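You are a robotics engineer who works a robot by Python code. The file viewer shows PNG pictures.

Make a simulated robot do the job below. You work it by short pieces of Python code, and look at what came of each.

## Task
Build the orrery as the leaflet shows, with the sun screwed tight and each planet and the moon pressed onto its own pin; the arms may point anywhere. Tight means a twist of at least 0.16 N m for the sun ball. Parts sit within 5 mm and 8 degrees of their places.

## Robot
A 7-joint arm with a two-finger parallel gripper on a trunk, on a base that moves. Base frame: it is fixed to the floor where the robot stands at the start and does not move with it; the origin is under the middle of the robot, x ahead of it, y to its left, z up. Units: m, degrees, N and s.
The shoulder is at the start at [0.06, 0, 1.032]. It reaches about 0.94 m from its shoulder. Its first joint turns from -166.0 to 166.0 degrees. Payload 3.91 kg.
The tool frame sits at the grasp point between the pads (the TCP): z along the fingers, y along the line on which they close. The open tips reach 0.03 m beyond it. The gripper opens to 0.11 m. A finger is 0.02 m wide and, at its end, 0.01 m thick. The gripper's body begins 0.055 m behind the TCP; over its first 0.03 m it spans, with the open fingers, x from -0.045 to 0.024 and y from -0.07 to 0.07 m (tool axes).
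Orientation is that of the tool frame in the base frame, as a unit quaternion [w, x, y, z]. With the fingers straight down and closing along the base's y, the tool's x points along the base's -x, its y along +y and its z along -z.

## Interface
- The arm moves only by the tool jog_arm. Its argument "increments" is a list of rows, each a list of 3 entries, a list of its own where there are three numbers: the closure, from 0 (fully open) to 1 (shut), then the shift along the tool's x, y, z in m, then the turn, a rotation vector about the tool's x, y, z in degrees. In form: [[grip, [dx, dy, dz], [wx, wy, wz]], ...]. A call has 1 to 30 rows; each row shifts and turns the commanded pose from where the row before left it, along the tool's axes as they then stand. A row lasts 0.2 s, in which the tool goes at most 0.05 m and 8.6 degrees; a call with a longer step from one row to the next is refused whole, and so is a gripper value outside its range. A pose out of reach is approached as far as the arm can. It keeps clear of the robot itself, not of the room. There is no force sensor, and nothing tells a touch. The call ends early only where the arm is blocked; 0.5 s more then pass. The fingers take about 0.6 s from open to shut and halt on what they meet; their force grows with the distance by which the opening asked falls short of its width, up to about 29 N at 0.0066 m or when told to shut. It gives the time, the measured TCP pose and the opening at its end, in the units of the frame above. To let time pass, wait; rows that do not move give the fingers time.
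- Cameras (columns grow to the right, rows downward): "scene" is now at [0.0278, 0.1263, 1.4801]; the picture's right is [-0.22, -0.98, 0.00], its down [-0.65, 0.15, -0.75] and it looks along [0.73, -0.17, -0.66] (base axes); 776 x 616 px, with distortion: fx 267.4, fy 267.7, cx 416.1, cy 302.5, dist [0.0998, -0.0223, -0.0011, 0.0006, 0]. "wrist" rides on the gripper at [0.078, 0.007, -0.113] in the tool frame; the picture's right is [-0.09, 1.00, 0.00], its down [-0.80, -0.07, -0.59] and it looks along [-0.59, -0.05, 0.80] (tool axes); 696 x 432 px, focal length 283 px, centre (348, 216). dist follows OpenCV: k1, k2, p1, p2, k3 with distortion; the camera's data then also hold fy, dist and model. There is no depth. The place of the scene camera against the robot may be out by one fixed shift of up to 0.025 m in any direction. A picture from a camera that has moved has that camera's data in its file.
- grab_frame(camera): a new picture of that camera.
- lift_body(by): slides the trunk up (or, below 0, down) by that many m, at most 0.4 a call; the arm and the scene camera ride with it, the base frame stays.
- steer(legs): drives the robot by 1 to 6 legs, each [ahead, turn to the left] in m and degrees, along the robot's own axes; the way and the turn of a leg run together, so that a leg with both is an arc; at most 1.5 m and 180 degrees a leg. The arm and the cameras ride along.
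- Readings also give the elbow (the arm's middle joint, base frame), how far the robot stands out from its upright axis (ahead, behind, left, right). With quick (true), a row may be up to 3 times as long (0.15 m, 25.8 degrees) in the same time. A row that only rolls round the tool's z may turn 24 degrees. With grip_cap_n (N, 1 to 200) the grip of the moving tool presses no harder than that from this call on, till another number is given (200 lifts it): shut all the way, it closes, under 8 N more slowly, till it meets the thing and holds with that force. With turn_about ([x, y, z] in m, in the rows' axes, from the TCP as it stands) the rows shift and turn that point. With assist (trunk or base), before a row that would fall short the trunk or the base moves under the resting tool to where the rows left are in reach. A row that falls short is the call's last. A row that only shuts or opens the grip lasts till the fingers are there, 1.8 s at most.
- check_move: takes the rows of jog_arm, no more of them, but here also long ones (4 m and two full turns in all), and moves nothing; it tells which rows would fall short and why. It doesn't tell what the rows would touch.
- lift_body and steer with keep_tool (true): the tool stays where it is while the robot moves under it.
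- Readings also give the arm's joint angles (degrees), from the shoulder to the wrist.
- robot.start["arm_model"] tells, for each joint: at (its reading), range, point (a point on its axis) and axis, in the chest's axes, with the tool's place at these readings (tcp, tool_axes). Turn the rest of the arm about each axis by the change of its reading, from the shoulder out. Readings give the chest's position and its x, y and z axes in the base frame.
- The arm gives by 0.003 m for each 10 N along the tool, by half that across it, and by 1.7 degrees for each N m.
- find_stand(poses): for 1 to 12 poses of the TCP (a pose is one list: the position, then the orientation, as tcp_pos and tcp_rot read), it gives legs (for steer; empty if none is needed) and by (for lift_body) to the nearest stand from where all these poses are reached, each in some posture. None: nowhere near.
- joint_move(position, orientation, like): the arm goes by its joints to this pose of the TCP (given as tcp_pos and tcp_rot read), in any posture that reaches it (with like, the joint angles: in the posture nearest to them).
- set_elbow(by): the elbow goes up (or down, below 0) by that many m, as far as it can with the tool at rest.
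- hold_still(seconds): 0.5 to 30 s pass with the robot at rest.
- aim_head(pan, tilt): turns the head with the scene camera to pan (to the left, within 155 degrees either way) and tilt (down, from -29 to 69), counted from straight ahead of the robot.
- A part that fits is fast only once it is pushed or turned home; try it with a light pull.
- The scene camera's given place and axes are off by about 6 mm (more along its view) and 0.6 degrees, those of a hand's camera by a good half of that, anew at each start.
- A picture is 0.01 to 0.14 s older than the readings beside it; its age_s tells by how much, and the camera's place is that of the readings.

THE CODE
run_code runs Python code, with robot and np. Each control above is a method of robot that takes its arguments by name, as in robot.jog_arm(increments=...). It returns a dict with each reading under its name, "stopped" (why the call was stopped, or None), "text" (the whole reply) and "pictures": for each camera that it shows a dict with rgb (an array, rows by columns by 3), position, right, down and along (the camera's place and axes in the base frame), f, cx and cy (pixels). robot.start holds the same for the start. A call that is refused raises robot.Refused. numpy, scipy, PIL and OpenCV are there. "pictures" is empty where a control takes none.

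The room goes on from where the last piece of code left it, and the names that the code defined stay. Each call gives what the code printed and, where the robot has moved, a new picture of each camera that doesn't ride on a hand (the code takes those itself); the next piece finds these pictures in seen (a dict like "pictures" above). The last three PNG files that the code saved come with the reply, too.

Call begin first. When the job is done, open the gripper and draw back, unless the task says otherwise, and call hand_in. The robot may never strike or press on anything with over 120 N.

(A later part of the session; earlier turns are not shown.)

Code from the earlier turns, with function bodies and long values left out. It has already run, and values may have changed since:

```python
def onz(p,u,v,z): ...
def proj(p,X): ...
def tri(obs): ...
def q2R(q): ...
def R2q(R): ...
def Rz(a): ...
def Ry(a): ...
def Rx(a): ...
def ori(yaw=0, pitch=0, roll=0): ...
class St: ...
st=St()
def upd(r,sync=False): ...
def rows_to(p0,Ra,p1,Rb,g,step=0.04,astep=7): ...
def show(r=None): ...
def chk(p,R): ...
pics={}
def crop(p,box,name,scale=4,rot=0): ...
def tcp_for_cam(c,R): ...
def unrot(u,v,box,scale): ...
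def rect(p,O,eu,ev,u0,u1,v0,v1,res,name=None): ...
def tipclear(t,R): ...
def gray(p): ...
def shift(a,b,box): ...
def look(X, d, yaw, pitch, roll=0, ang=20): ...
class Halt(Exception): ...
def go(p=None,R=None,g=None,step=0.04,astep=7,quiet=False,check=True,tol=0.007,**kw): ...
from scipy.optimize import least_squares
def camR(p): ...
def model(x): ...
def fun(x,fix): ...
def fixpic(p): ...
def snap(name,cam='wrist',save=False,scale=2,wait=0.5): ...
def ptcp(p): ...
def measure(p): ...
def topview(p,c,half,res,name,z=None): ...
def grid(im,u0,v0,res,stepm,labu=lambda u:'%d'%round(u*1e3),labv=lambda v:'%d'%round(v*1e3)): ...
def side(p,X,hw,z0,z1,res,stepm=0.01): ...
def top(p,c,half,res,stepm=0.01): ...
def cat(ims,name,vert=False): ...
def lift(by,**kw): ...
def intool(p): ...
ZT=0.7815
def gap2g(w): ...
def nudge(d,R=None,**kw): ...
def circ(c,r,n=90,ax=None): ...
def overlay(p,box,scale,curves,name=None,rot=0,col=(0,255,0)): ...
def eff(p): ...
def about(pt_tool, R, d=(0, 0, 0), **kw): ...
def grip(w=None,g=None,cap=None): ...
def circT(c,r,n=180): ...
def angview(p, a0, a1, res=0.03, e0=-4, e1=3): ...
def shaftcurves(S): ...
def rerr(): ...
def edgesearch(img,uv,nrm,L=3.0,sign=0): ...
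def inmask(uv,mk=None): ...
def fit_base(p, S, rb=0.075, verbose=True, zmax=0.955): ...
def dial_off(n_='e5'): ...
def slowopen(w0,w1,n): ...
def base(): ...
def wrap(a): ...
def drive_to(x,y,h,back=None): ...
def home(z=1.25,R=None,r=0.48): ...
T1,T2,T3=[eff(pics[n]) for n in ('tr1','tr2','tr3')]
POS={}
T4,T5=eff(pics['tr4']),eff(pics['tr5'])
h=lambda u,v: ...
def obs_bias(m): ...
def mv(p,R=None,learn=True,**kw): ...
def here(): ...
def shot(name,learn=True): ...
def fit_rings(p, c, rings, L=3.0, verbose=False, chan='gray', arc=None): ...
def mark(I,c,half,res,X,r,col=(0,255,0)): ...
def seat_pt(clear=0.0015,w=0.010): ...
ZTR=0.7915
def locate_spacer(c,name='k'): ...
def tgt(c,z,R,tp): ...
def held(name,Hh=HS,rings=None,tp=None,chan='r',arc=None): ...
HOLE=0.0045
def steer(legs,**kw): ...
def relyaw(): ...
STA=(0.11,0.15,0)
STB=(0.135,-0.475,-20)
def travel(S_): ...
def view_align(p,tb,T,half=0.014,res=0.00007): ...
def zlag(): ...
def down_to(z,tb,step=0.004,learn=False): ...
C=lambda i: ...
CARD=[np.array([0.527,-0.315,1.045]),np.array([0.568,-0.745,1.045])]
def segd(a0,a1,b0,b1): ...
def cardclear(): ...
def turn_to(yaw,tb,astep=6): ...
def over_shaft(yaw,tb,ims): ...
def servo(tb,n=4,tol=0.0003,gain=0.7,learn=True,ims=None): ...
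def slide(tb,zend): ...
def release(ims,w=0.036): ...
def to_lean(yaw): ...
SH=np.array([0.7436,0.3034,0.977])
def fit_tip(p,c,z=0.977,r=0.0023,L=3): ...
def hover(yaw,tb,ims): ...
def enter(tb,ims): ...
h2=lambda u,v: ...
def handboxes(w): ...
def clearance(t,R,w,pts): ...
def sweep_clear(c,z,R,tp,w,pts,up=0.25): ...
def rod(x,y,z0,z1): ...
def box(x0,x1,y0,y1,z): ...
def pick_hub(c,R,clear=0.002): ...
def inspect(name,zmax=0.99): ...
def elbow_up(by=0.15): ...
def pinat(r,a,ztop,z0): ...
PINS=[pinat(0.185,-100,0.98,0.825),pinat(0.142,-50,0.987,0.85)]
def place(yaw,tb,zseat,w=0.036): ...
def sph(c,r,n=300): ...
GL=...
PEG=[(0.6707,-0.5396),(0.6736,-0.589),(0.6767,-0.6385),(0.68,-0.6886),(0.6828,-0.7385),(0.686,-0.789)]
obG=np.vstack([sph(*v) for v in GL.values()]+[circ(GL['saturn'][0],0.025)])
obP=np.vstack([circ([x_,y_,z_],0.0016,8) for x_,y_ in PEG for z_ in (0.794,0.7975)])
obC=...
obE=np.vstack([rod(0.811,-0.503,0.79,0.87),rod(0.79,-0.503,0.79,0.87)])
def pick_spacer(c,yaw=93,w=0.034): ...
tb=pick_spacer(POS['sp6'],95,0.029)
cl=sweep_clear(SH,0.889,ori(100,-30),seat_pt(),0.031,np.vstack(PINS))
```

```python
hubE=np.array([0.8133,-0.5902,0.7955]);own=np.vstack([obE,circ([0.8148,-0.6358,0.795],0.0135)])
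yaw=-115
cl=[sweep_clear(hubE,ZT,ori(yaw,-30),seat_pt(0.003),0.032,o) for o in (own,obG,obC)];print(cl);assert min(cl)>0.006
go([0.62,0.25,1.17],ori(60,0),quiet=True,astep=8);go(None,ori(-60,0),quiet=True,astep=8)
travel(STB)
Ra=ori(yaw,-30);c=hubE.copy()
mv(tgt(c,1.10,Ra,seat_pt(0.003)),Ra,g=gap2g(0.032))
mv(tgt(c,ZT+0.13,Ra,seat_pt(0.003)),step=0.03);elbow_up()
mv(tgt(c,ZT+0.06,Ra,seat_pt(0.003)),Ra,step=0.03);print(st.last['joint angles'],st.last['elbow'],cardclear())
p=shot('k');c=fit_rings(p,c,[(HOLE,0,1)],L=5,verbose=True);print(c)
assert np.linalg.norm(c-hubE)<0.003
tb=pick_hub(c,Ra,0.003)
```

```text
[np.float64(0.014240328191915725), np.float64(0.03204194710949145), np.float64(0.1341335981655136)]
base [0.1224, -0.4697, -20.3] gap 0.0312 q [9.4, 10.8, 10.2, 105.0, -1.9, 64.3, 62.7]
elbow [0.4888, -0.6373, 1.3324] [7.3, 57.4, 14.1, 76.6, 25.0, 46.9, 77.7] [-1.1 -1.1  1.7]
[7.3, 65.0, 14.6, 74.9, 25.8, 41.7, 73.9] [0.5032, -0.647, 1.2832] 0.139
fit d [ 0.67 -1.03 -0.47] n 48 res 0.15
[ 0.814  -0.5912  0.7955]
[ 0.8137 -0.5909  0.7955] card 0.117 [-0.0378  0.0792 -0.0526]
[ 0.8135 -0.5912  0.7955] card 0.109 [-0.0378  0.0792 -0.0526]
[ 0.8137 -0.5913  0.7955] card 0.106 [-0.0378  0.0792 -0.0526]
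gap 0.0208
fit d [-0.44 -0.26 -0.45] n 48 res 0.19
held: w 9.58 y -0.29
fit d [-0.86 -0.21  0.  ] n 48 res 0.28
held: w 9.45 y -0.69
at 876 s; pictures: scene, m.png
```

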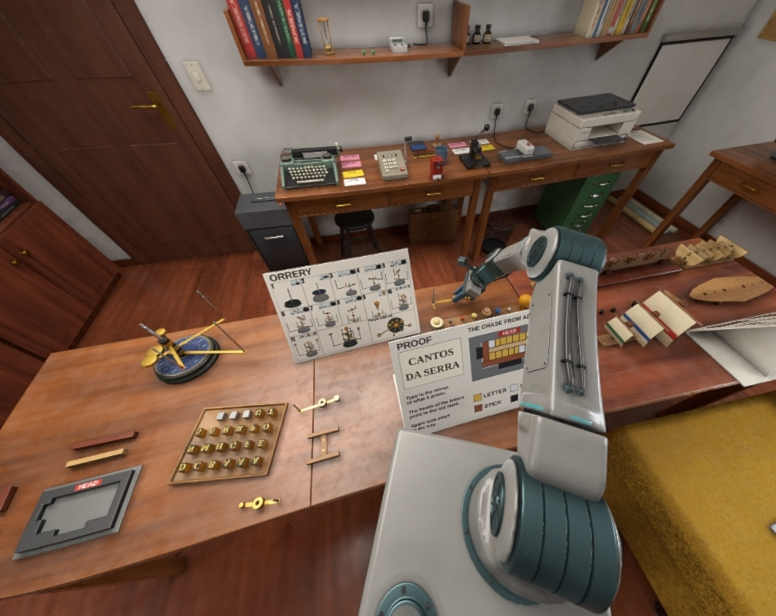

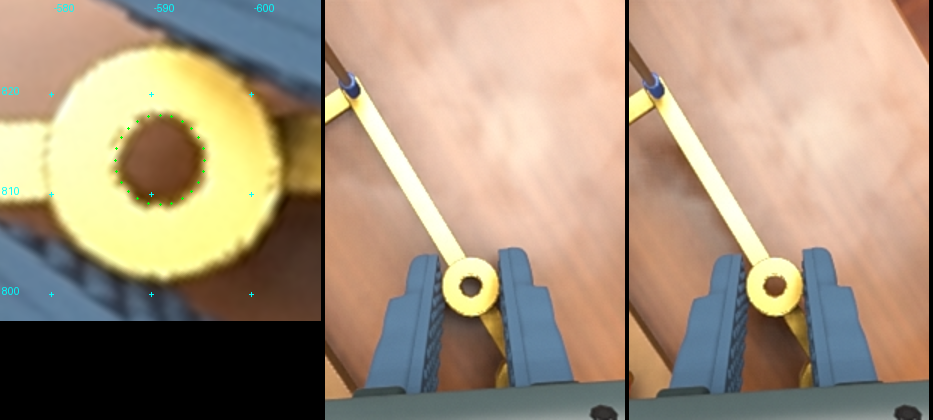

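```python
tb[1]+=0.0002
cl=sweep_clear(SH,0.90,ori(135,-30),seat_pt(0.003),0.031,np.vstack(PINS));print(cl);assert cl>0.02
go(st.p+[0,0,0.30],step=0.025,quiet=True)
go([0.60,-0.62,1.16],step=0.03,quiet=True)
turn_to(100,tb)
travel(STA)
place(135,tb,0.900,0.031)
PINS+=[pinat(0.088,-18.5,0.988,0.9),pinat(0.0905,-5,0.988,0.9)]
```

```text
0.05788496961383727
base [0.0902, 0.1418, 1.6] gap 0.0208 q [28.0, 8.1, 44.6, 115.9, -42.0, 58.0, -81.1]
tip [0.7434 0.304  0.977 ] [-0.8881  1.3339 -9.3274] 168.56118774414062
off [[-0.22, 0.04]] z 0.9809 rot [0.   0.2  0.32]
off [[-0.09, -1.08], [0.52, -0.01], [0.39, -0.07], [0.38, -0.03], [0.38, -0.02], [-1.09, 0.25], [0.04, -0.29]] z 0.9683 rot [0.   0.2  0.32]
lag -0.0002 off [[-0.23, 0.12]] z 0.9603 rot [ 0.16 -0.1   0.21]
z 0.955 lag 0.2 [-0.24  0.09] [ 0.28 -0.05  0.35]
z 0.934 lag 0.9 [-0.2   0.07] [-0.13 -0.22  0.13]
z 0.914 lag 0.4 [0.04 0.03] [-0.11 -0.13  0.25]
z 0.901 lag 0.6 [-0.05  0.15] [-0.04 -0.02  0.16]
gap 0.031
at 935 s; pictures: scene, m.png, m2.png
```

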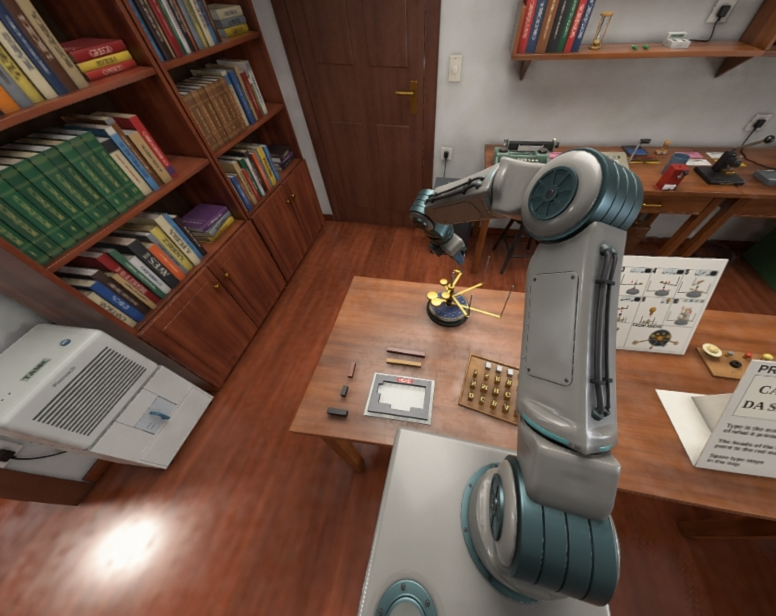

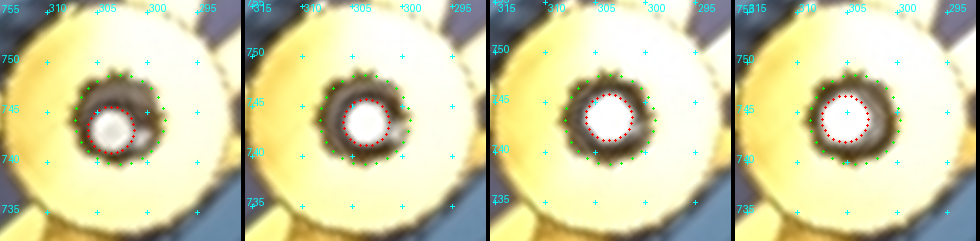

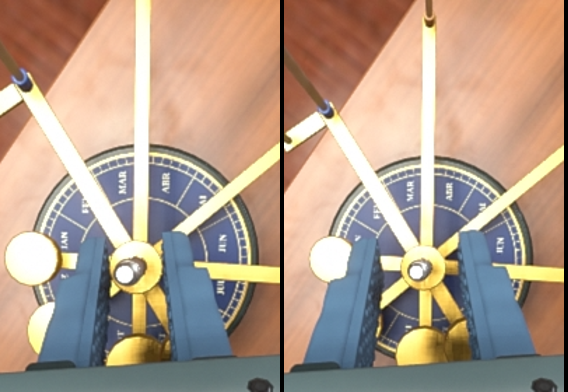

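```python
go([0.62,0.28,1.17],quiet=True)
go(None,ori(70,-10),quiet=True,astep=8);go(None,ori(5,-10),quiet=True,astep=8)
travel(STB)
tb=pick_spacer(POS['sp1'],-12,0.029);print(st.last['joint angles'])
```

```text
base [0.1198, -0.4853, -20.7] gap 0.031 q [21.1, 17.4, 27.0, 98.5, -7.7, 76.1, 4.6]
fit d [1.12 0.47 0.11] n 48 res 0.09
[ 0.697  -0.5532  0.8025] card 0.172
fit d [-0.02 -0.54 -0.11] n 48 res 0.06
fit d [-0.32  0.03 -0.14] n 48 res 0.07
fit d [-0.12 -0.54 -0.01] n 47 res 0.09
fit d [0.54 0.1  0.1 ] n 41 res 0.13
[ 0.697  -0.5542  0.8025] card 0.128 [-0.1381 -0.0472  0.0803]
gap 0.0211
fit d [ 0.57 -0.49 -0.24] n 48 res 0.09
held: w 9.34 y -0.35
fit d [ 0.79 -0.56 -0.05] n 48 res 0.08
held: w 9.11 y -0.38
[-1.8, 65.7, 22.4, 71.2, -16.5, 76.6, 16.7]
at 969 s; pictures: scene, m.png
```

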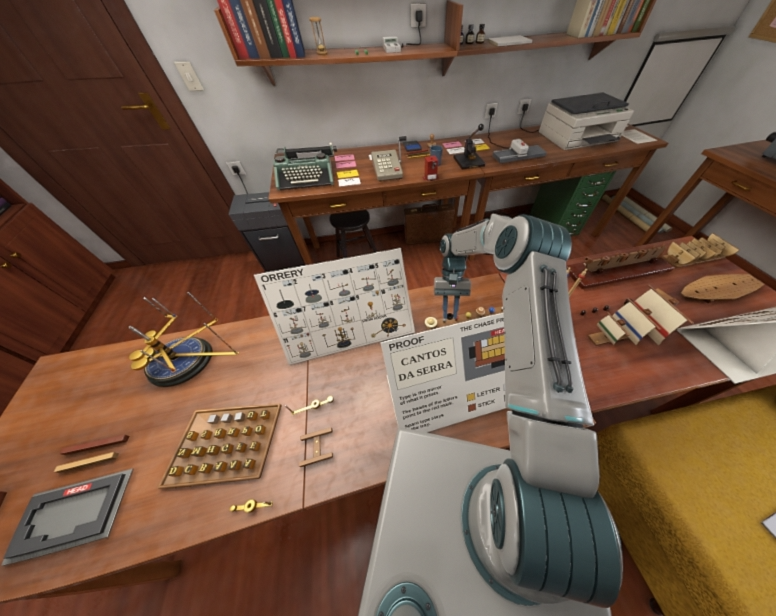

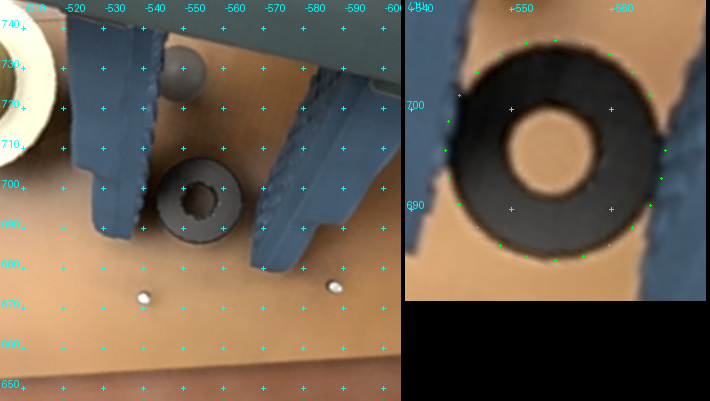

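```python
cl=sweep_clear(SH,0.914,ori(115,-30),seat_pt(),0.031,np.vstack(PINS));print(cl);assert cl>0.02
go(st.p+[0,0,0.22],step=0.03,quiet=True)
go([0.62,-0.58,1.14],step=0.03,quiet=True)
turn_to(100,tb)
travel(STA)
place(115,tb,0.914,0.031)
```

```text
0.06154958208536677
base [0.1189, 0.1469, -0.5] gap 0.0211 q [28.5, 8.3, 44.7, 115.3, -42.2, 58.0, -82.4]
tip [0.743  0.3029 0.977 ] [  0.0558  -1.2166 -10.5393] 133.19158935546875
off [[0.58, 0.17], [0.56, 0.15], [0.6, 0.13], [-0.47, -0.17]] z 0.9809 rot [ 0.04  0.22 -0.11]
off [[0.7, -0.86], [-0.61, -0.2], [-0.63, -0.21], [0.13, 0.98], [0.02, -0.37], [0.04, -0.34]] z 0.9677 rot [ 0.04  0.22 -0.11]
lag 0.0001 off [[-0.16, 0.41]] z 0.9606 rot [ 0.28 -0.07 -0.11]
z 0.955 lag 0.3 [-0.1   0.41] [ 0.15 -0.01  0.02]
z 0.934 lag 0.1 [0.32 0.02] [ 0.15 -0.01  0.02]
z 0.915 lag 0.6 [ 0.27 -0.08] [-0.01 -0.04 -0.02]
gap 0.0313
at 1023 s; pictures: scene, m.png, m2.png
```

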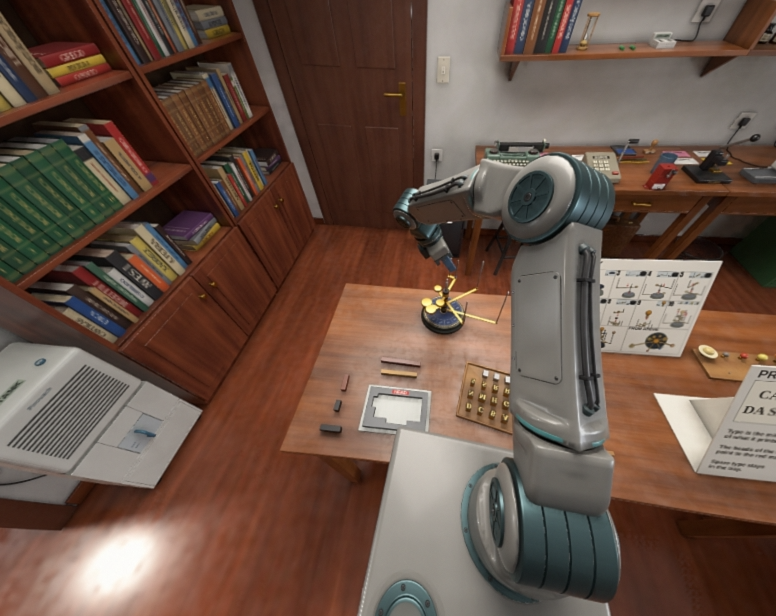

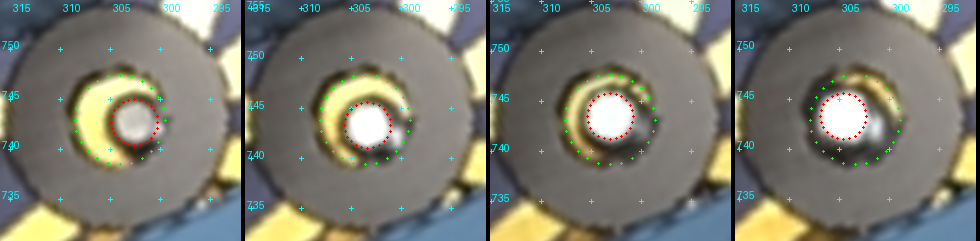

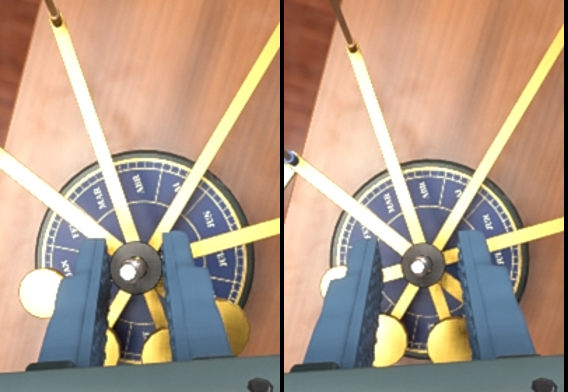

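```python
q=pics['t0'];hubV=onz(q,*h(655,396),0.7955);pb=onz(q,*h(762,366),0.786);cw=onz(q,*h(587,408),0.793)
dirV=np.degrees(np.arctan2(*(pb-hubV)[1::-1]));print(hubV,pb,cw,dirV,np.linalg.norm((pb-hubV)[:2]))
yaw=dirV-180-15
own=np.vstack([rod(*pb[:2],ZT,0.845),circ(cw,0.01)])
cl=[sweep_clear(hubV,ZT,ori(yaw,-30),seat_pt(0.003),0.032,o) for o in (own,obC,box(0.436,0.446,-0.165,-0.08,0.795))];print(yaw,cl);assert min(cl)>0.006
go([0.60,0.22,1.17],ori(60,0),quiet=True,astep=8);go([0.58,0.0,1.17],ori(-60,0),quiet=True,astep=8)
Ra=ori(yaw,-30);c=hubV.copy()
mv(tgt(c,1.10,Ra,seat_pt(0.003)),Ra,g=gap2g(0.032))
mv(tgt(c,ZT+0.2,Ra,seat_pt(0.003)),step=0.03);elbow_up();print(cardclear())
mv(tgt(c,ZT+0.12,Ra,seat_pt(0.003)),Ra,step=0.03);print(cardclear());assert cardclear()>0.08
mv(tgt(c,ZT+0.06,Ra,seat_pt(0.003)),Ra,step=0.03);print(st.last['joint angles'],st.last['elbow'],cardclear())
p=shot('k');c=fit_rings(p,c,[(HOLE,0,1)],L=5,verbose=True);print(c)
assert np.linalg.norm(c-hubV)<0.004
tb=pick_hub(c,Ra,0.003)
```

```text
[ 0.519  -0.11    0.7955] [ 0.5089 -0.0477  0.786 ] [ 0.524  -0.1506  0.793 ] 99.25238492919854 0.06310524239463361
-95.74761507080146 [np.float64(0.018437903678676936), np.float64(0.03355937859496036), np.float64(0.04258474676389751)]
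elbow [0.32, -0.0631, 1.4391] [57.7, 36.1, 12.4, 107.2, 17.3, 59.0, 37.0] [-1.6 -0.4 -3.3]
0.151
0.118
[57.4, 52.7, 12.0, 105.1, 17.1, 45.3, 32.7] [0.3576, -0.1242, 1.3547] 0.095
fit d [-0.45 -0.45 -0.44] n 48 res 0.11
[ 0.5186 -0.1104  0.7955]
[ 0.519  -0.1106  0.7955] card 0.1 [-0.0447  0.0354  0.2836]
[ 0.5182 -0.111   0.7955] card 0.105 [-0.0447  0.0354  0.2836]
[ 0.5184 -0.111   0.7955] card 0.107 [-0.0447  0.0354  0.2836]
gap 0.0208
fit d [-0.21 -0.24 -0.33] n 48 res 0.16
held: w 9.74 y -0.18
fit d [-0.9  -0.34 -0.06] n 48 res 0.17
held: w 9.56 y -0.86
at 1044 s; pictures: scene, m.png
```

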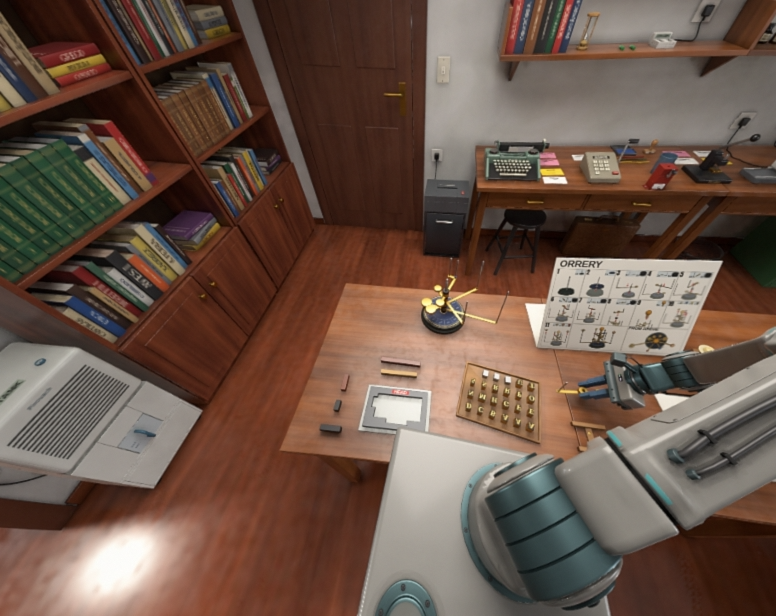

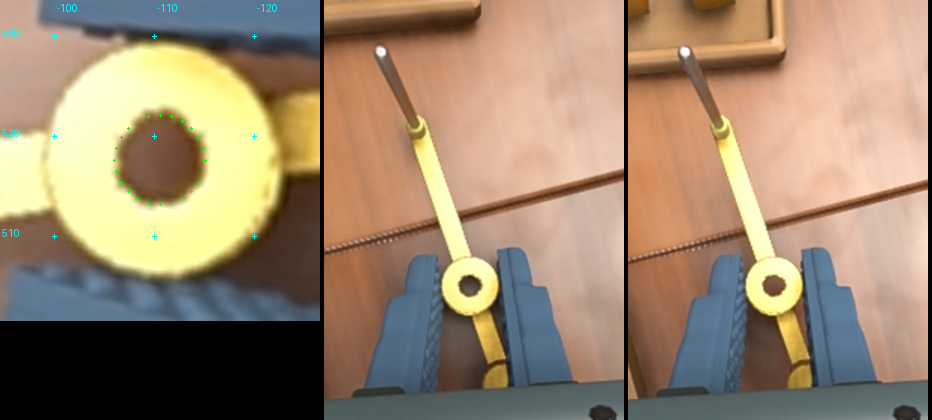

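```python
tb[1]+=0.0003
cl=sweep_clear(SH,0.925,ori(90,-30),seat_pt(0.003),0.031,np.vstack(PINS));print(cl);assert cl>0.02
go(st.p+[0,0.01,0.06],step=0.02,quiet=True)
go(st.p+[0,0.08,0.06],step=0.025,quiet=True)
go([0.56,0.08,1.13],step=0.03,quiet=True)
turn_to(80,tb)
place(90,tb,0.925,0.031)
PINS+=[pinat(0.063,-75,0.99,0.925)]
```

```text
0.051632556823621556
tip [0.7429 0.3044 0.977 ] [ 0.0278  0.4368 -9.753 ] 153.5489044189453
off [[-0.31, 0.01]] z 0.9811 rot [-0.23 -0.08 -0.06]
off [[-0.26, 0.88], [-0.3, -0.21], [0.55, -0.21], [-0.44, -0.45], [0.1, 0.37], [0.1, 0.41], [0.11, 0.42]] z 0.9677 rot [-0.06 -0.1  -0.1 ]
lag -0.0014 off [[-0.42, -0.08]] z 0.9591 rot [-0.06 -0.1  -0.1 ]
z 0.955 lag -0.3 [-0.22  0.11] [-0.16 -0.   -0.04]
z 0.934 lag 0.7 [-0.39 -0.05] [-0.14 -0.02 -0.12]
z 0.926 lag 0.5 [-0.05 -0.1 ] [ 0.2  -0.   -0.11]
gap 0.031
at 1084 s; pictures: scene, m.png, m2.png
```

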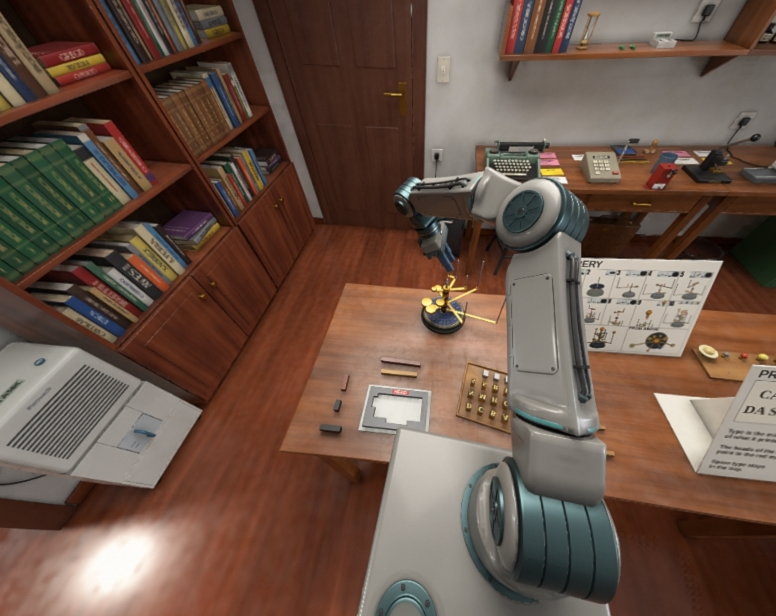

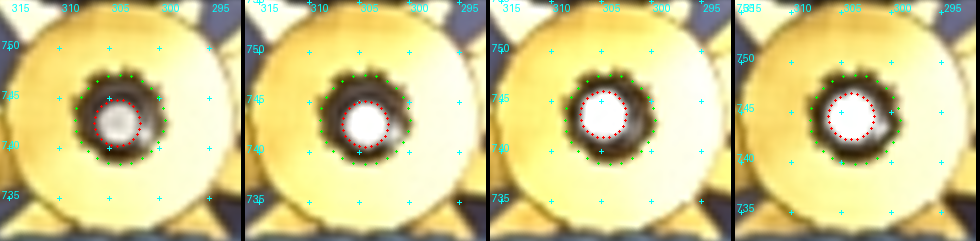

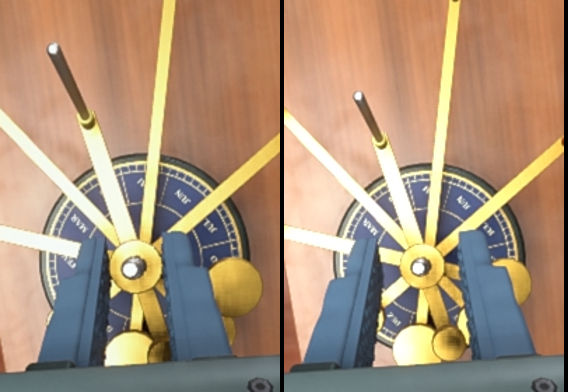

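```python
print([sweep_clear(POS['sp4'],ZTR,ori(y_,-30),seat_pt(),0.029,obG,0.12) for y_ in (10,15,20)])
go([0.62,0.28,1.17],quiet=True)
go(None,ori(35,-10),quiet=True,astep=8)
travel((0.14,-0.485,-20))
tb=pick_spacer(POS['sp4'],15,0.029);print(st.last['joint angles'])
```

```text
[np.float64(0.005789630953629022), np.float64(0.007540538331628546), np.float64(0.008584660755668692)]
base [0.1506, -0.484, -21.1] gap 0.031 q [35.8, 20.3, 48.7, 99.4, -19.7, 77.4, -17.1]
elbow [0.525, -0.6071, 1.3381] [-3.2, 56.0, 3.7, 76.0, -18.1, 75.4, -21.3] [ 3.1 -0.8  1.3]
fit d [0.17 0.38 0.15] n 48 res 0.11
[ 0.6967 -0.6986  0.8025] card 0.183
fit d [ 0.87 -0.33 -0.05] n 48 res 0.07
fit d [-0.31 -0.5  -0.13] n 48 res 0.09
fit d [-0.91  0.38 -0.02] n 48 res 0.09
fit d [ 0.27 -0.41 -0.01] n 48 res 0.1
[ 0.6966 -0.6994  0.8025] card 0.146 [-0.2199 -0.0979  0.0732]
gap 0.0209
fit d [-0.13 -0.37 -0.27] n 48 res 0.13
held: w 10.22 y -0.32
fit d [ 0.01 -0.38 -0.03] n 48 res 0.06
held: w 10.09 y -0.37
[-3.8, 61.8, 3.2, 75.0, -18.1, 70.9, -19.6]
at 1118 s; pictures: scene, m.png
```

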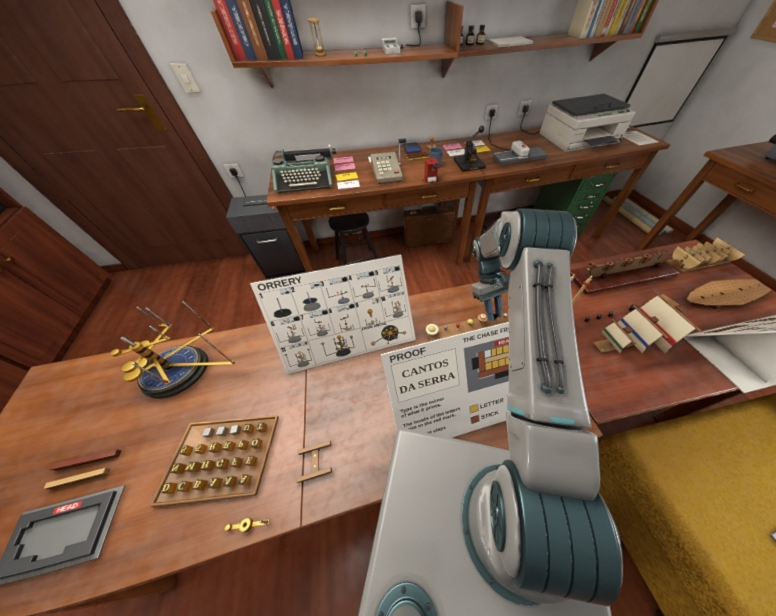

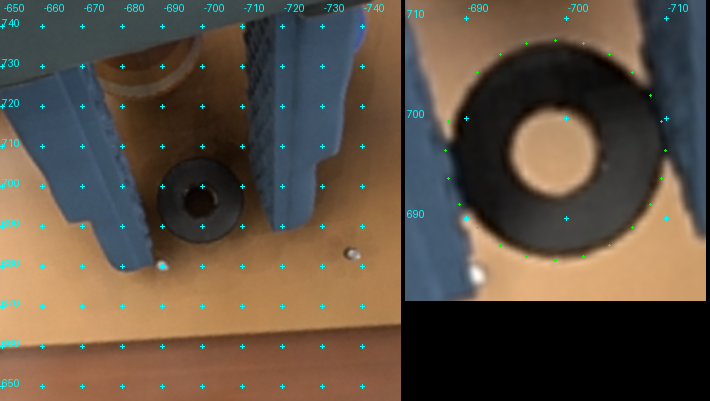

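```python
cl=sweep_clear(SH,0.939,ori(105,-30),seat_pt(),0.031,np.vstack(PINS));print(cl);assert cl>0.02
go(st.p+[0,0,0.22],step=0.03,quiet=True)
go([0.62,-0.62,1.14],step=0.03,quiet=True)
turn_to(90,tb)
travel(STA)
place(105,tb,0.939,0.031)
```

```text
0.05267219265928227
base [0.0978, 0.1525, -0.7] gap 0.0209 q [-2.1, 8.7, 12.6, 112.4, -36.9, 61.4, -77.7]
tip [0.7434 0.3036 0.977 ] [ -1.1754  -0.2898 -10.41  ] 186.15298461914062
off [[0.92, -0.47], [-0.12, -0.76], [-0.35, 0.03]] z 0.9808 rot [-0.   -0.08  0.11]
off [[-0.58, -0.57], [0.14, 0.47], [0.21, 0.45], [0.19, 0.44], [-0.07, 0.08]] z 0.9674 rot [-0.   -0.08  0.11]
lag -0.0003 off [[-0.23, -0.48]] z 0.9603 rot [-0.07 -0.17  0.1 ]
z 0.955 lag 1.1 [ 0.24 -0.33] [-0.07 -0.17  0.1 ]
z 0.940 lag -0.0 [ 0.19 -0.35] [-0.   -0.08  0.11]
gap 0.0307
at 1164 s; pictures: scene, m.png, m2.png
```

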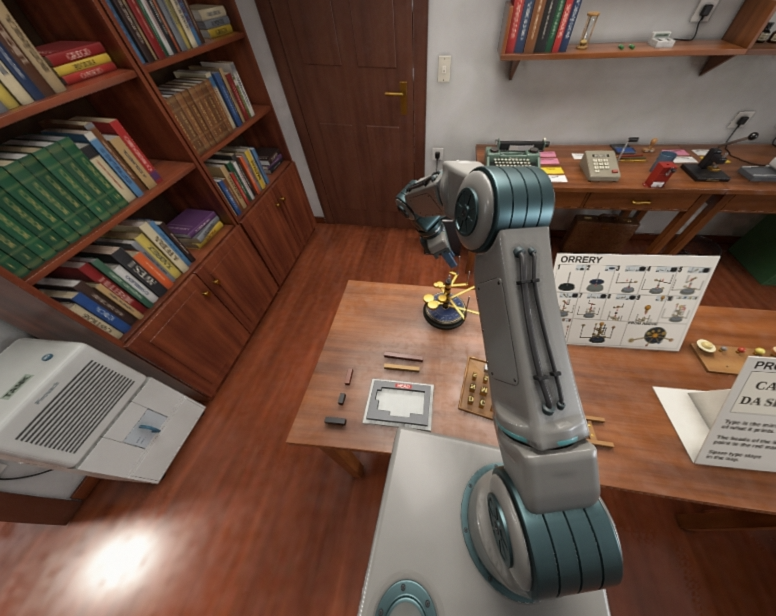

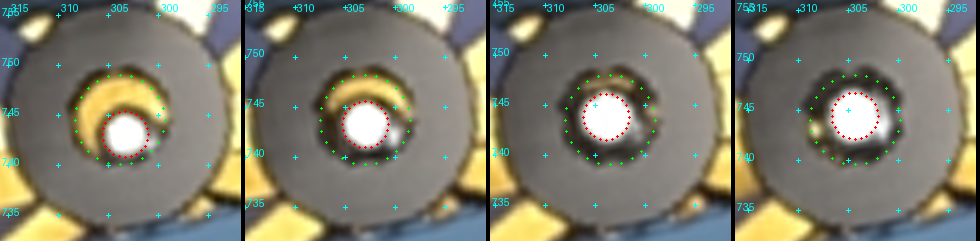

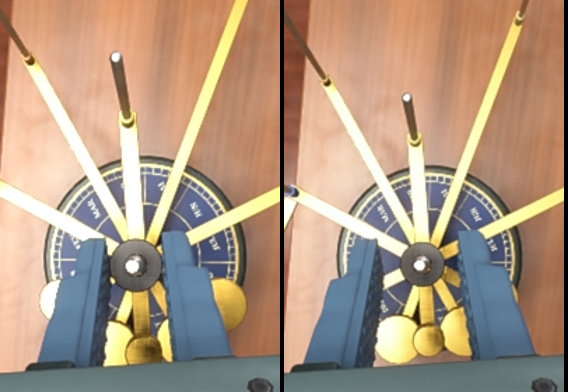

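```python
go([0.60,0.2,1.17],ori(90,-30),quiet=True)
steer([[-0.22,0]]);print(base())
hubMe=np.array([0.316,0.017,0.7955])
Ra=ori(85,-30);c=hubMe.copy()
mv(tgt(c,1.05,Ra,seat_pt(0.003)),Ra,g=gap2g(0.032))
mv(tgt(c,ZT+0.08,Ra,seat_pt(0.003)),Ra,step=0.03);print(st.last['joint angles'],st.last['elbow'])
p=shot('k');c=fit_rings(p,c,[(HOLE,0,1)],L=5,verbose=True);print(c)
mark(top(p,c,0.06,0.0002),c,0.06,0.0002,c,0.011).save('m.png')
```

```text
(array([-0.12  ,  0.1544]), -0.7)
[-5.6, 43.1, -9.9, 127.1, -64.2, 25.8, -25.5] [0.2279, 0.1732, 1.4079]
fit d [ 0.98  0.48 -0.63] n 48 res 0.07
[0.317  0.0175 0.7955]
at 1172 s; pictures: scene, m.png
```

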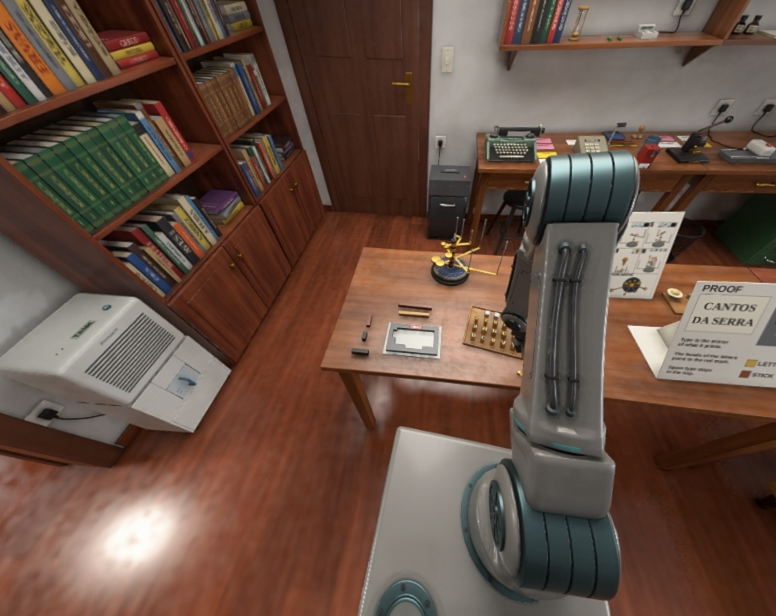

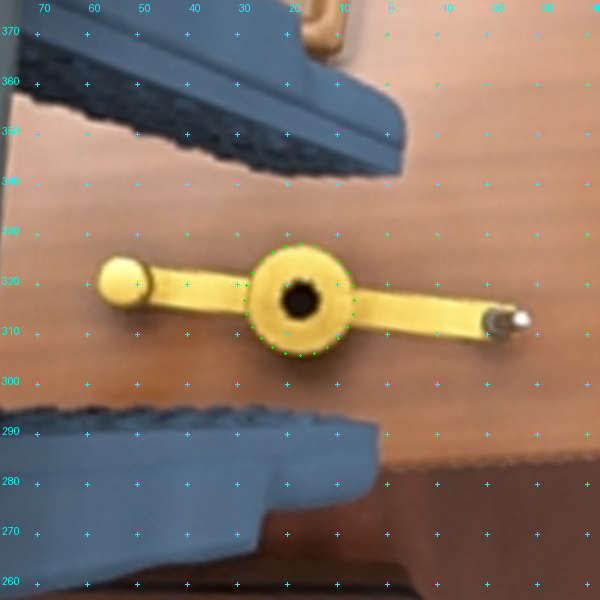

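```python
tb=pick_hub(c,Ra,0.003);tb[1]+=0.0003
cl=sweep_clear(SH,0.95,ori(-80,-30),seat_pt(0.003),0.031,np.vstack(PINS));print(cl);assert cl>0.015
go(st.p+[0.02,0,0.1],step=0.025,quiet=True)
go([0.37,0.15,1.14],step=0.03,quiet=True)
turn_to(-70,tb)
steer([[0.23,0]]);print(base())
place(-80,tb,0.950,0.031)
```

```text
[0.3169 0.0175 0.7955] card 0.452 [-0.0556 -0.231  -0.1524]
[0.3172 0.0174 0.7955] card 0.458 [-0.0556 -0.231  -0.1524]
[0.317  0.0177 0.7955] card 0.462 [-0.0556 -0.231  -0.1524]
gap 0.0206
fit d [ 0.29  0.4  -0.63] n 43 res 0.27
held: w 9.58 y -0.25
fit d [0.94 0.76 0.15] n 48 res 0.18
held: w 9.16 y -0.87
0.028368370448371993
(array([0.1111, 0.1515]), -1.1)
tip [0.743  0.3032 0.977 ] [-2.4497 -0.3245 -9.8902] 175.79452514648438
off [[0.24, -0.32]] z 0.9810 rot [-0.1  -0.07 -0.19]
off [[-0.34, 0.37], [0.36, 0.29], [0.24, 0.11]] z 0.9677 rot [-0.1  -0.07 -0.19]
lag -0.0015 off [[0.19, 0.11]] z 0.9590 rot [-0.21  0.02 -0.14]
z 0.955 lag -0.3 [-0.01  0.19] [-0.09 -0.23 -0.19]
z 0.951 lag 1.1 [-0.04  0.34] [-0.09 -0.23 -0.19]
gap 0.0313
at 1215 s; pictures: scene, m.png, m2.png
```

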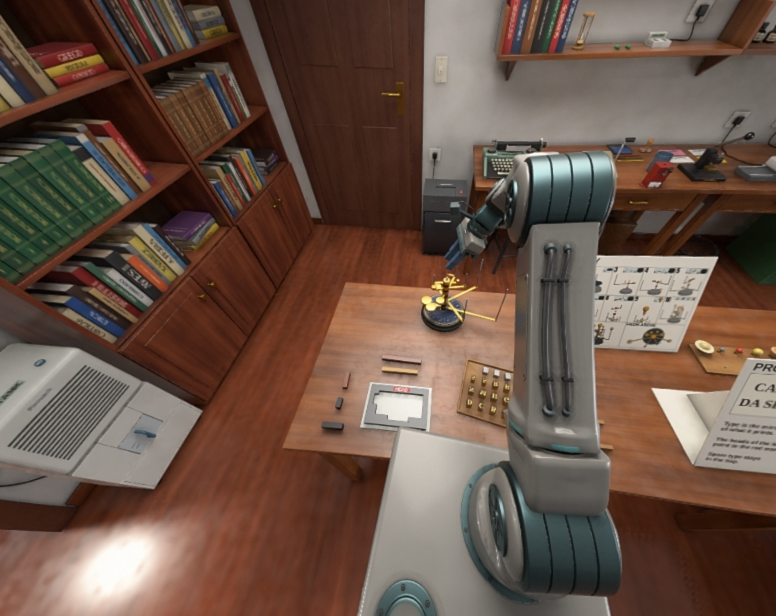

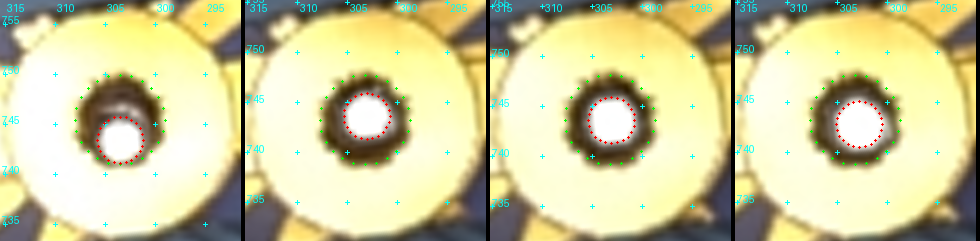

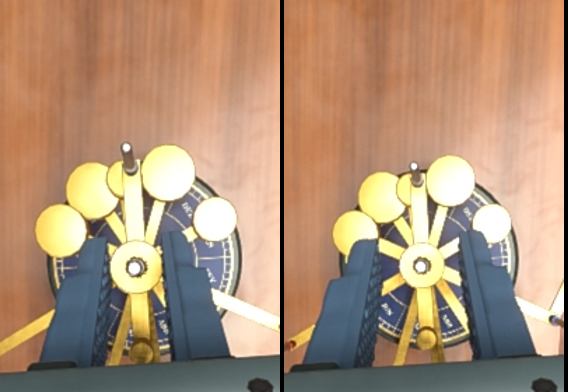

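```python
go([st.p[0],st.p[1],1.13],quiet=True)
go([0.58,0.32,1.15],ori(0,0),quiet=True,astep=8,g=0)
R=ori(0,58);t=tcp_for_cam([0.45,0.32,1.0],R);print(t);mv(t+[0,0,0.07],R);mv(t,R)
p=shot('o3');side(p,SH,0.12,0.79,1.01,0.0002).save('m.png');crop(p,(100,0,600,260),'m2',2.6,180)
```

```text
[0.5871 0.3122 1.0062]
at 1223 s; pictures: scene, m.png, m2.png
```

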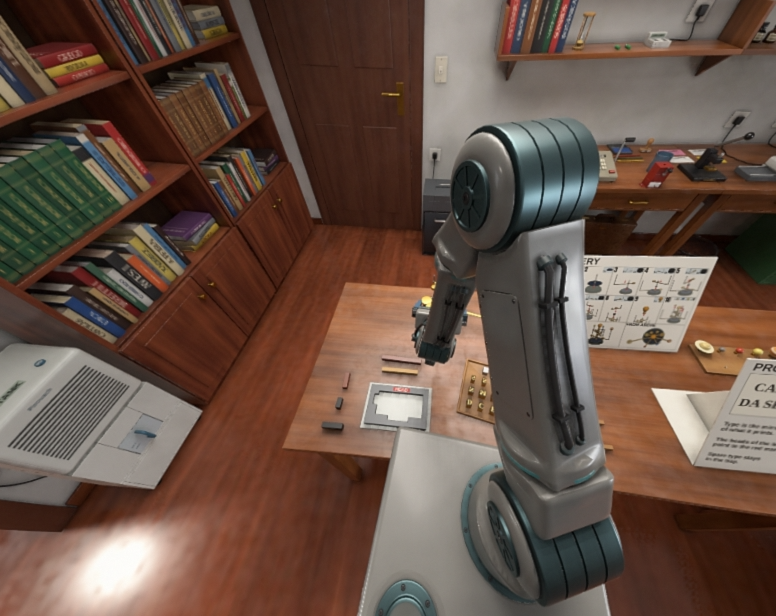

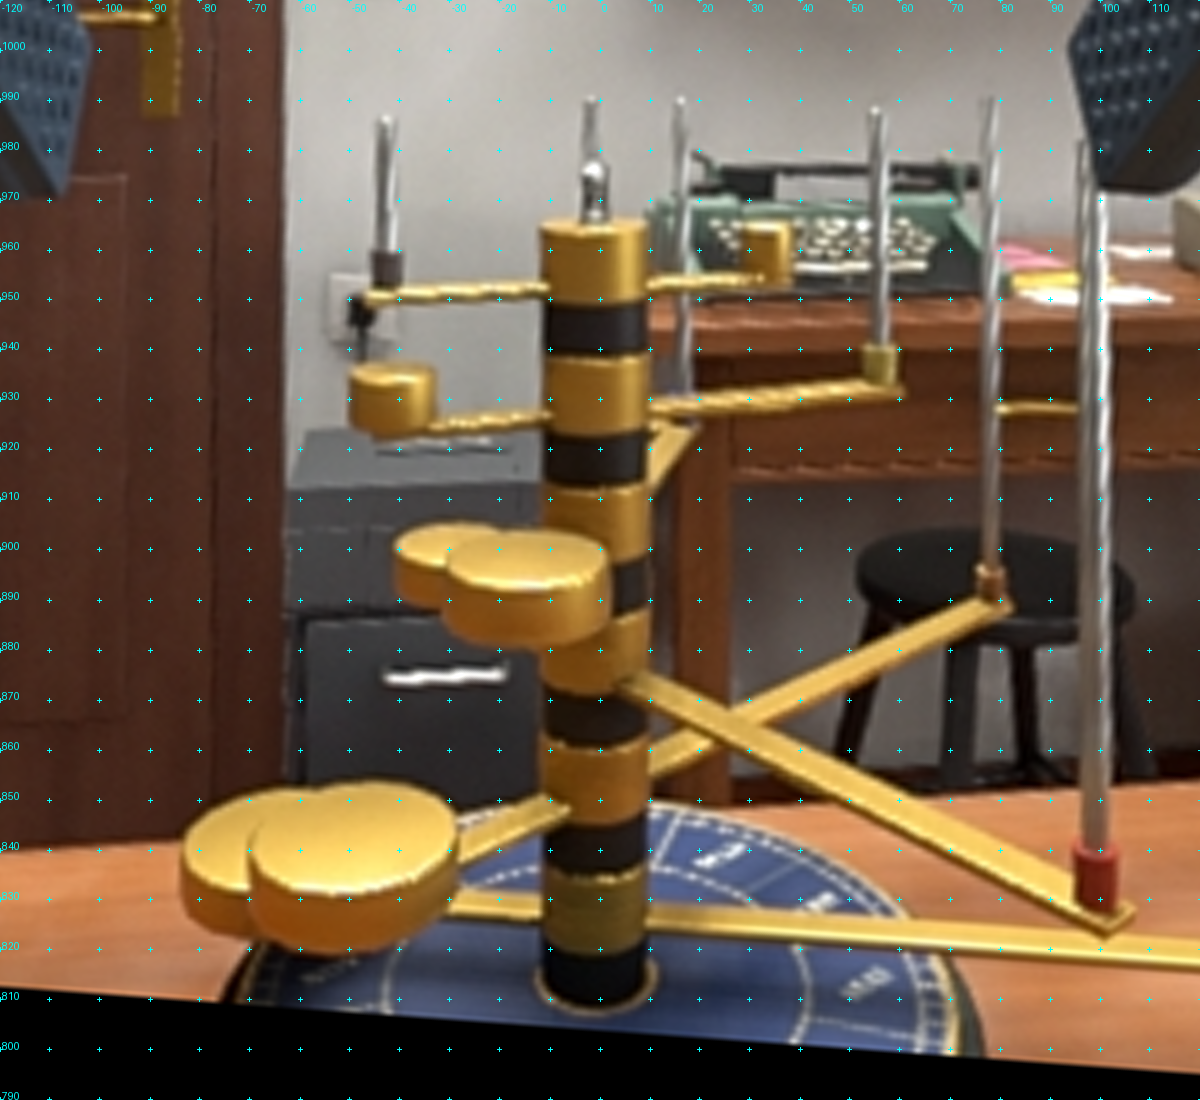

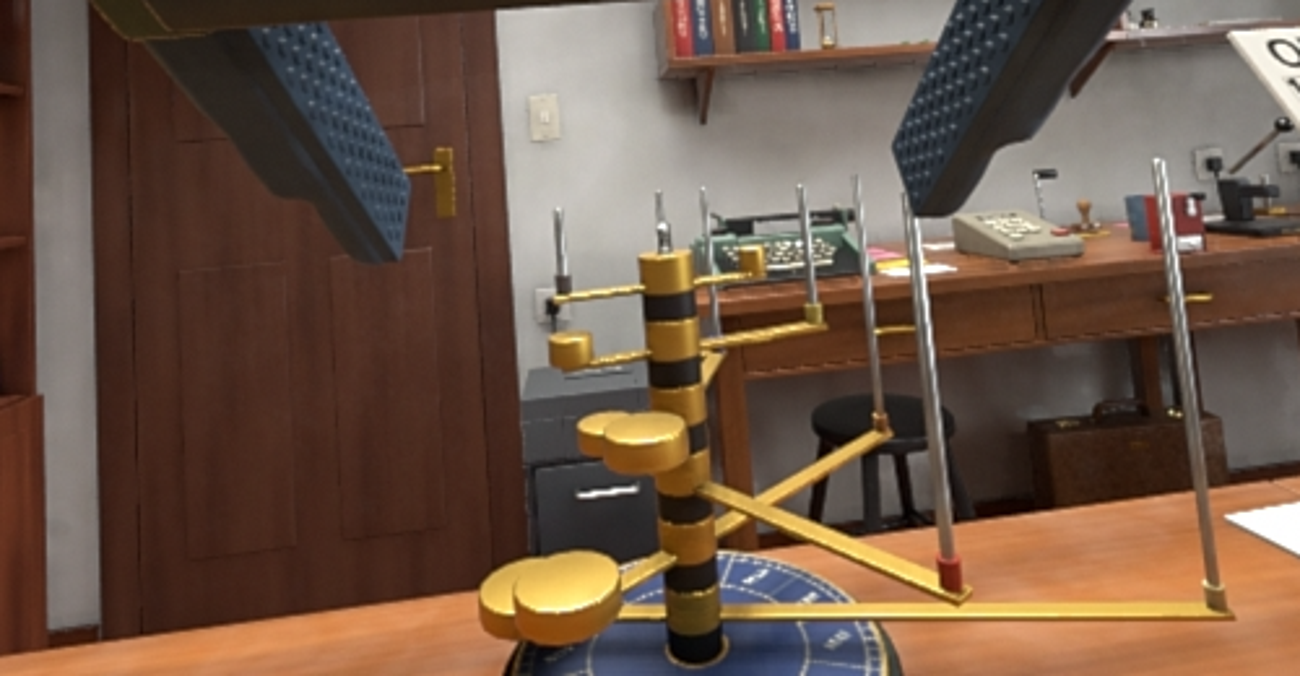

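```python
go([0.57,0.30,1.16],ori(0,10),quiet=True,astep=8);go(None,ori(-60,0),quiet=True,astep=8)
travel((0.14,-0.485,-22))
SUN=np.array([0.7438,-0.8258,0.842])
mv([0.735,-0.72,1.12],ori(-87,0),astep=8);elbow_up()
R=ori(-87,30);t=tcp_for_cam([0.725,-0.62,0.93],R);print(t)
mv(t+[0,0,0.1],R);print(cardclear());mv(t,R);print(cardclear())
p=shot('u1');cat([side(p,SUN,0.035,0.78,0.88,0.00015,0.005),overlay(p,(250,0,450,240),2.7,[],None,180)],'m')
```

```text
base [0.1291, -0.4732, -21.8] gap 0.1099 q [5.9, 11.0, 6.8, 104.4, -1.6, 64.8, 60.4]
elbow [0.4248, -0.6046, 1.4354] [3.0, 37.1, 4.4, 77.6, -2.8, 65.4, 66.7] [ 1.6 -0.3 -1.4]
[ 0.7237 -0.7442  0.8711]
0.158
0.136
at 1247 s; pictures: scene, m.png
```

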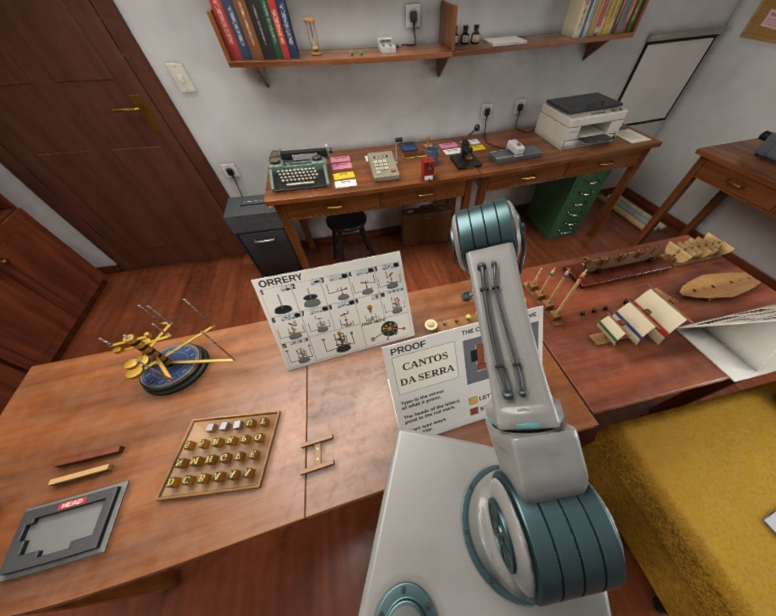

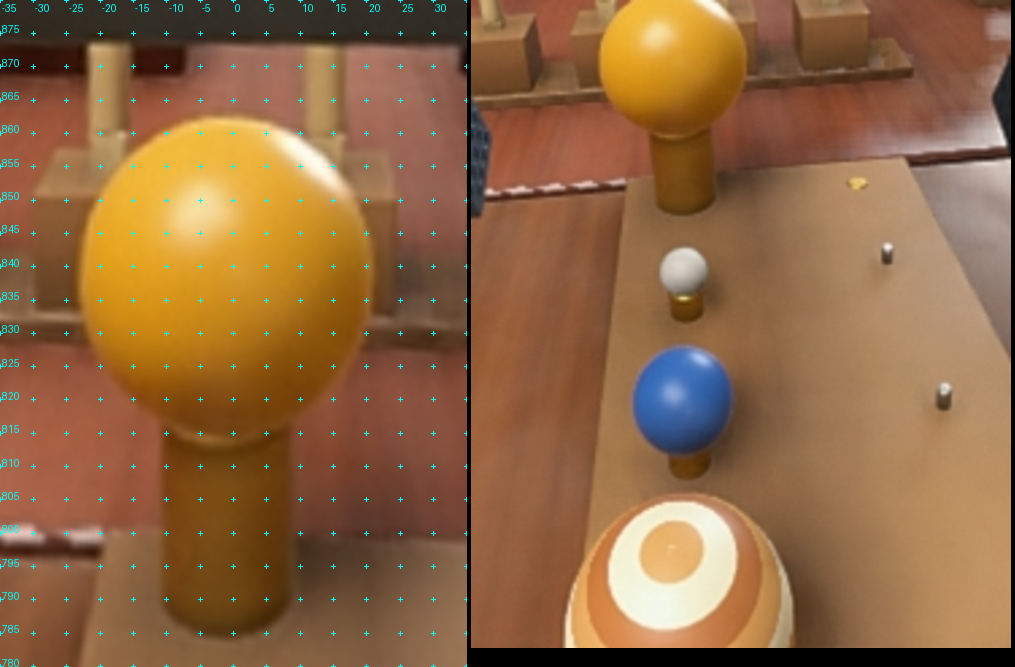

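```python
def sil(p,c,r,a):
    v=c-p['position'];D=np.linalg.norm(v);v=v/D;e1=np.cross(v,p['down']);e1/=np.linalg.norm(e1);e2=np.cross(v,e1)
    d=np.cos(a)[:,None]*e1+np.sin(a)[:,None]*e2
    return c-v*r*r/D+d*r*np.sqrt(1-(r/D)**2),d,e1,e2
def fit_sphere(p,c,r,L=4,verbose=True,wr=0.3,mk=None):
    # silhouette fit; the centre moves across the line of sight only. gives centre pixel, centre, radius
    img=p['rgb'].astype(np.float32);a=np.linspace(0,2*np.pi,60,endpoint=False);c=np.array(c,float)
    _,_,e1,e2=sil(p,c,r,a);z=np.zeros(3)
    f_=lambda z,dr=0:proj(p,sil(p,c+(z[0]*e1+z[1]*e2)*1e-3,r+z[2]*1e-3+dr,a)[0])
    for it in range(3):
        uv=f_(z);n=f_(z,1e-4)-uv;n/=np.linalg.norm(n,axis=1,keepdims=True)
        o,w=edgesearch(img,uv,n,L if it==0 else 1.5,0);ok=inmask(uv,mk)&(w>5);tg=uv+o[:,None]*n
        so=least_squares(lambda z:np.r_[((f_(z)-tg)*n).sum(1)[ok],z[2]*wr],z,loss='cauchy',f_scale=0.25);z=so.x
    C_=c+(z[0]*e1+z[1]*e2)*1e-3
    if verbose: print('sph d',np.round(z,2),'n',ok.sum(),'res',np.round(np.median(abs(so.fun)),2))
    return proj(p,C_)[0],C_,r+z[2]*1e-3
SUN=np.array([0.7445,-0.8258,0.8385])
obs=[(q,*fit_sphere(q,SUN,0.022,L=5)[0]) for q in (pics['u1'],T2,T5)]
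SUN,e=tri(obs);print(SUN,e)
RS=0.022;gp=np.array([0,0,0.016]);Rv=ori(-87,0)
mv(here()+[0,0,0.08],ori(-87,15));mv(SUN+[0,0,0.08]-Rv@gp,Rv,g=gap2g(0.06));print(cardclear())
def ball_on_z(name,c,r,**kw):
    p=shot(name);uv,_,rr=fit_sphere(p,c,r,**kw);return p,onz(p,*uv,c[2])
mv(SUN+[0,0,0.04]-Rv@gp);p,c=ball_on_z('k',SUN,RS);print(c,cardclear())
mv(c+[0,0,0.012]-Rv@gp,step=0.01);p,c=ball_on_z('k',c,RS);print(c,cardclear())
mv(c-Rv@gp,step=0.005);p,c=ball_on_z('k0',c,RS);print(c,cardclear(),(p['tR'].T@(c-p['tcp']))*1e3)
overlay(p,(260,80,440,260),4,[sil(p,c,RS,np.linspace(0,6.28,40))[0],circ([c[0],c[1],ZTR],0.01,30)],'m',180)
```

```text
sph d [-0.42 -0.85 -0.05] n 49 res 0.16
sph d [ 0.91 -0.21  0.06] n 60 res 0.12
sph d [-0.1   0.51  0.07] n 60 res 0.09
[ 0.7444 -0.8264  0.839 ] [0.0004945440529307907, 0.00034714112047137455, 0.00031450587364916486]
0.18
sph d [ 0.35  0.64 -0.12] n 60 res 0.11
[ 0.7441 -0.8257  0.839 ] 0.153
sph d [-0.06 -0.73 -0.11] n 60 res 0.1
[ 0.7442 -0.8265  0.839 ] 0.136
sph d [-0.09  0.26 -0.08] n 60 res 0.11
[ 0.7443 -0.8262  0.839 ] 0.127 [ 0.0668  0.1426 16.7129]
at 1253 s; pictures: scene, m.png
```

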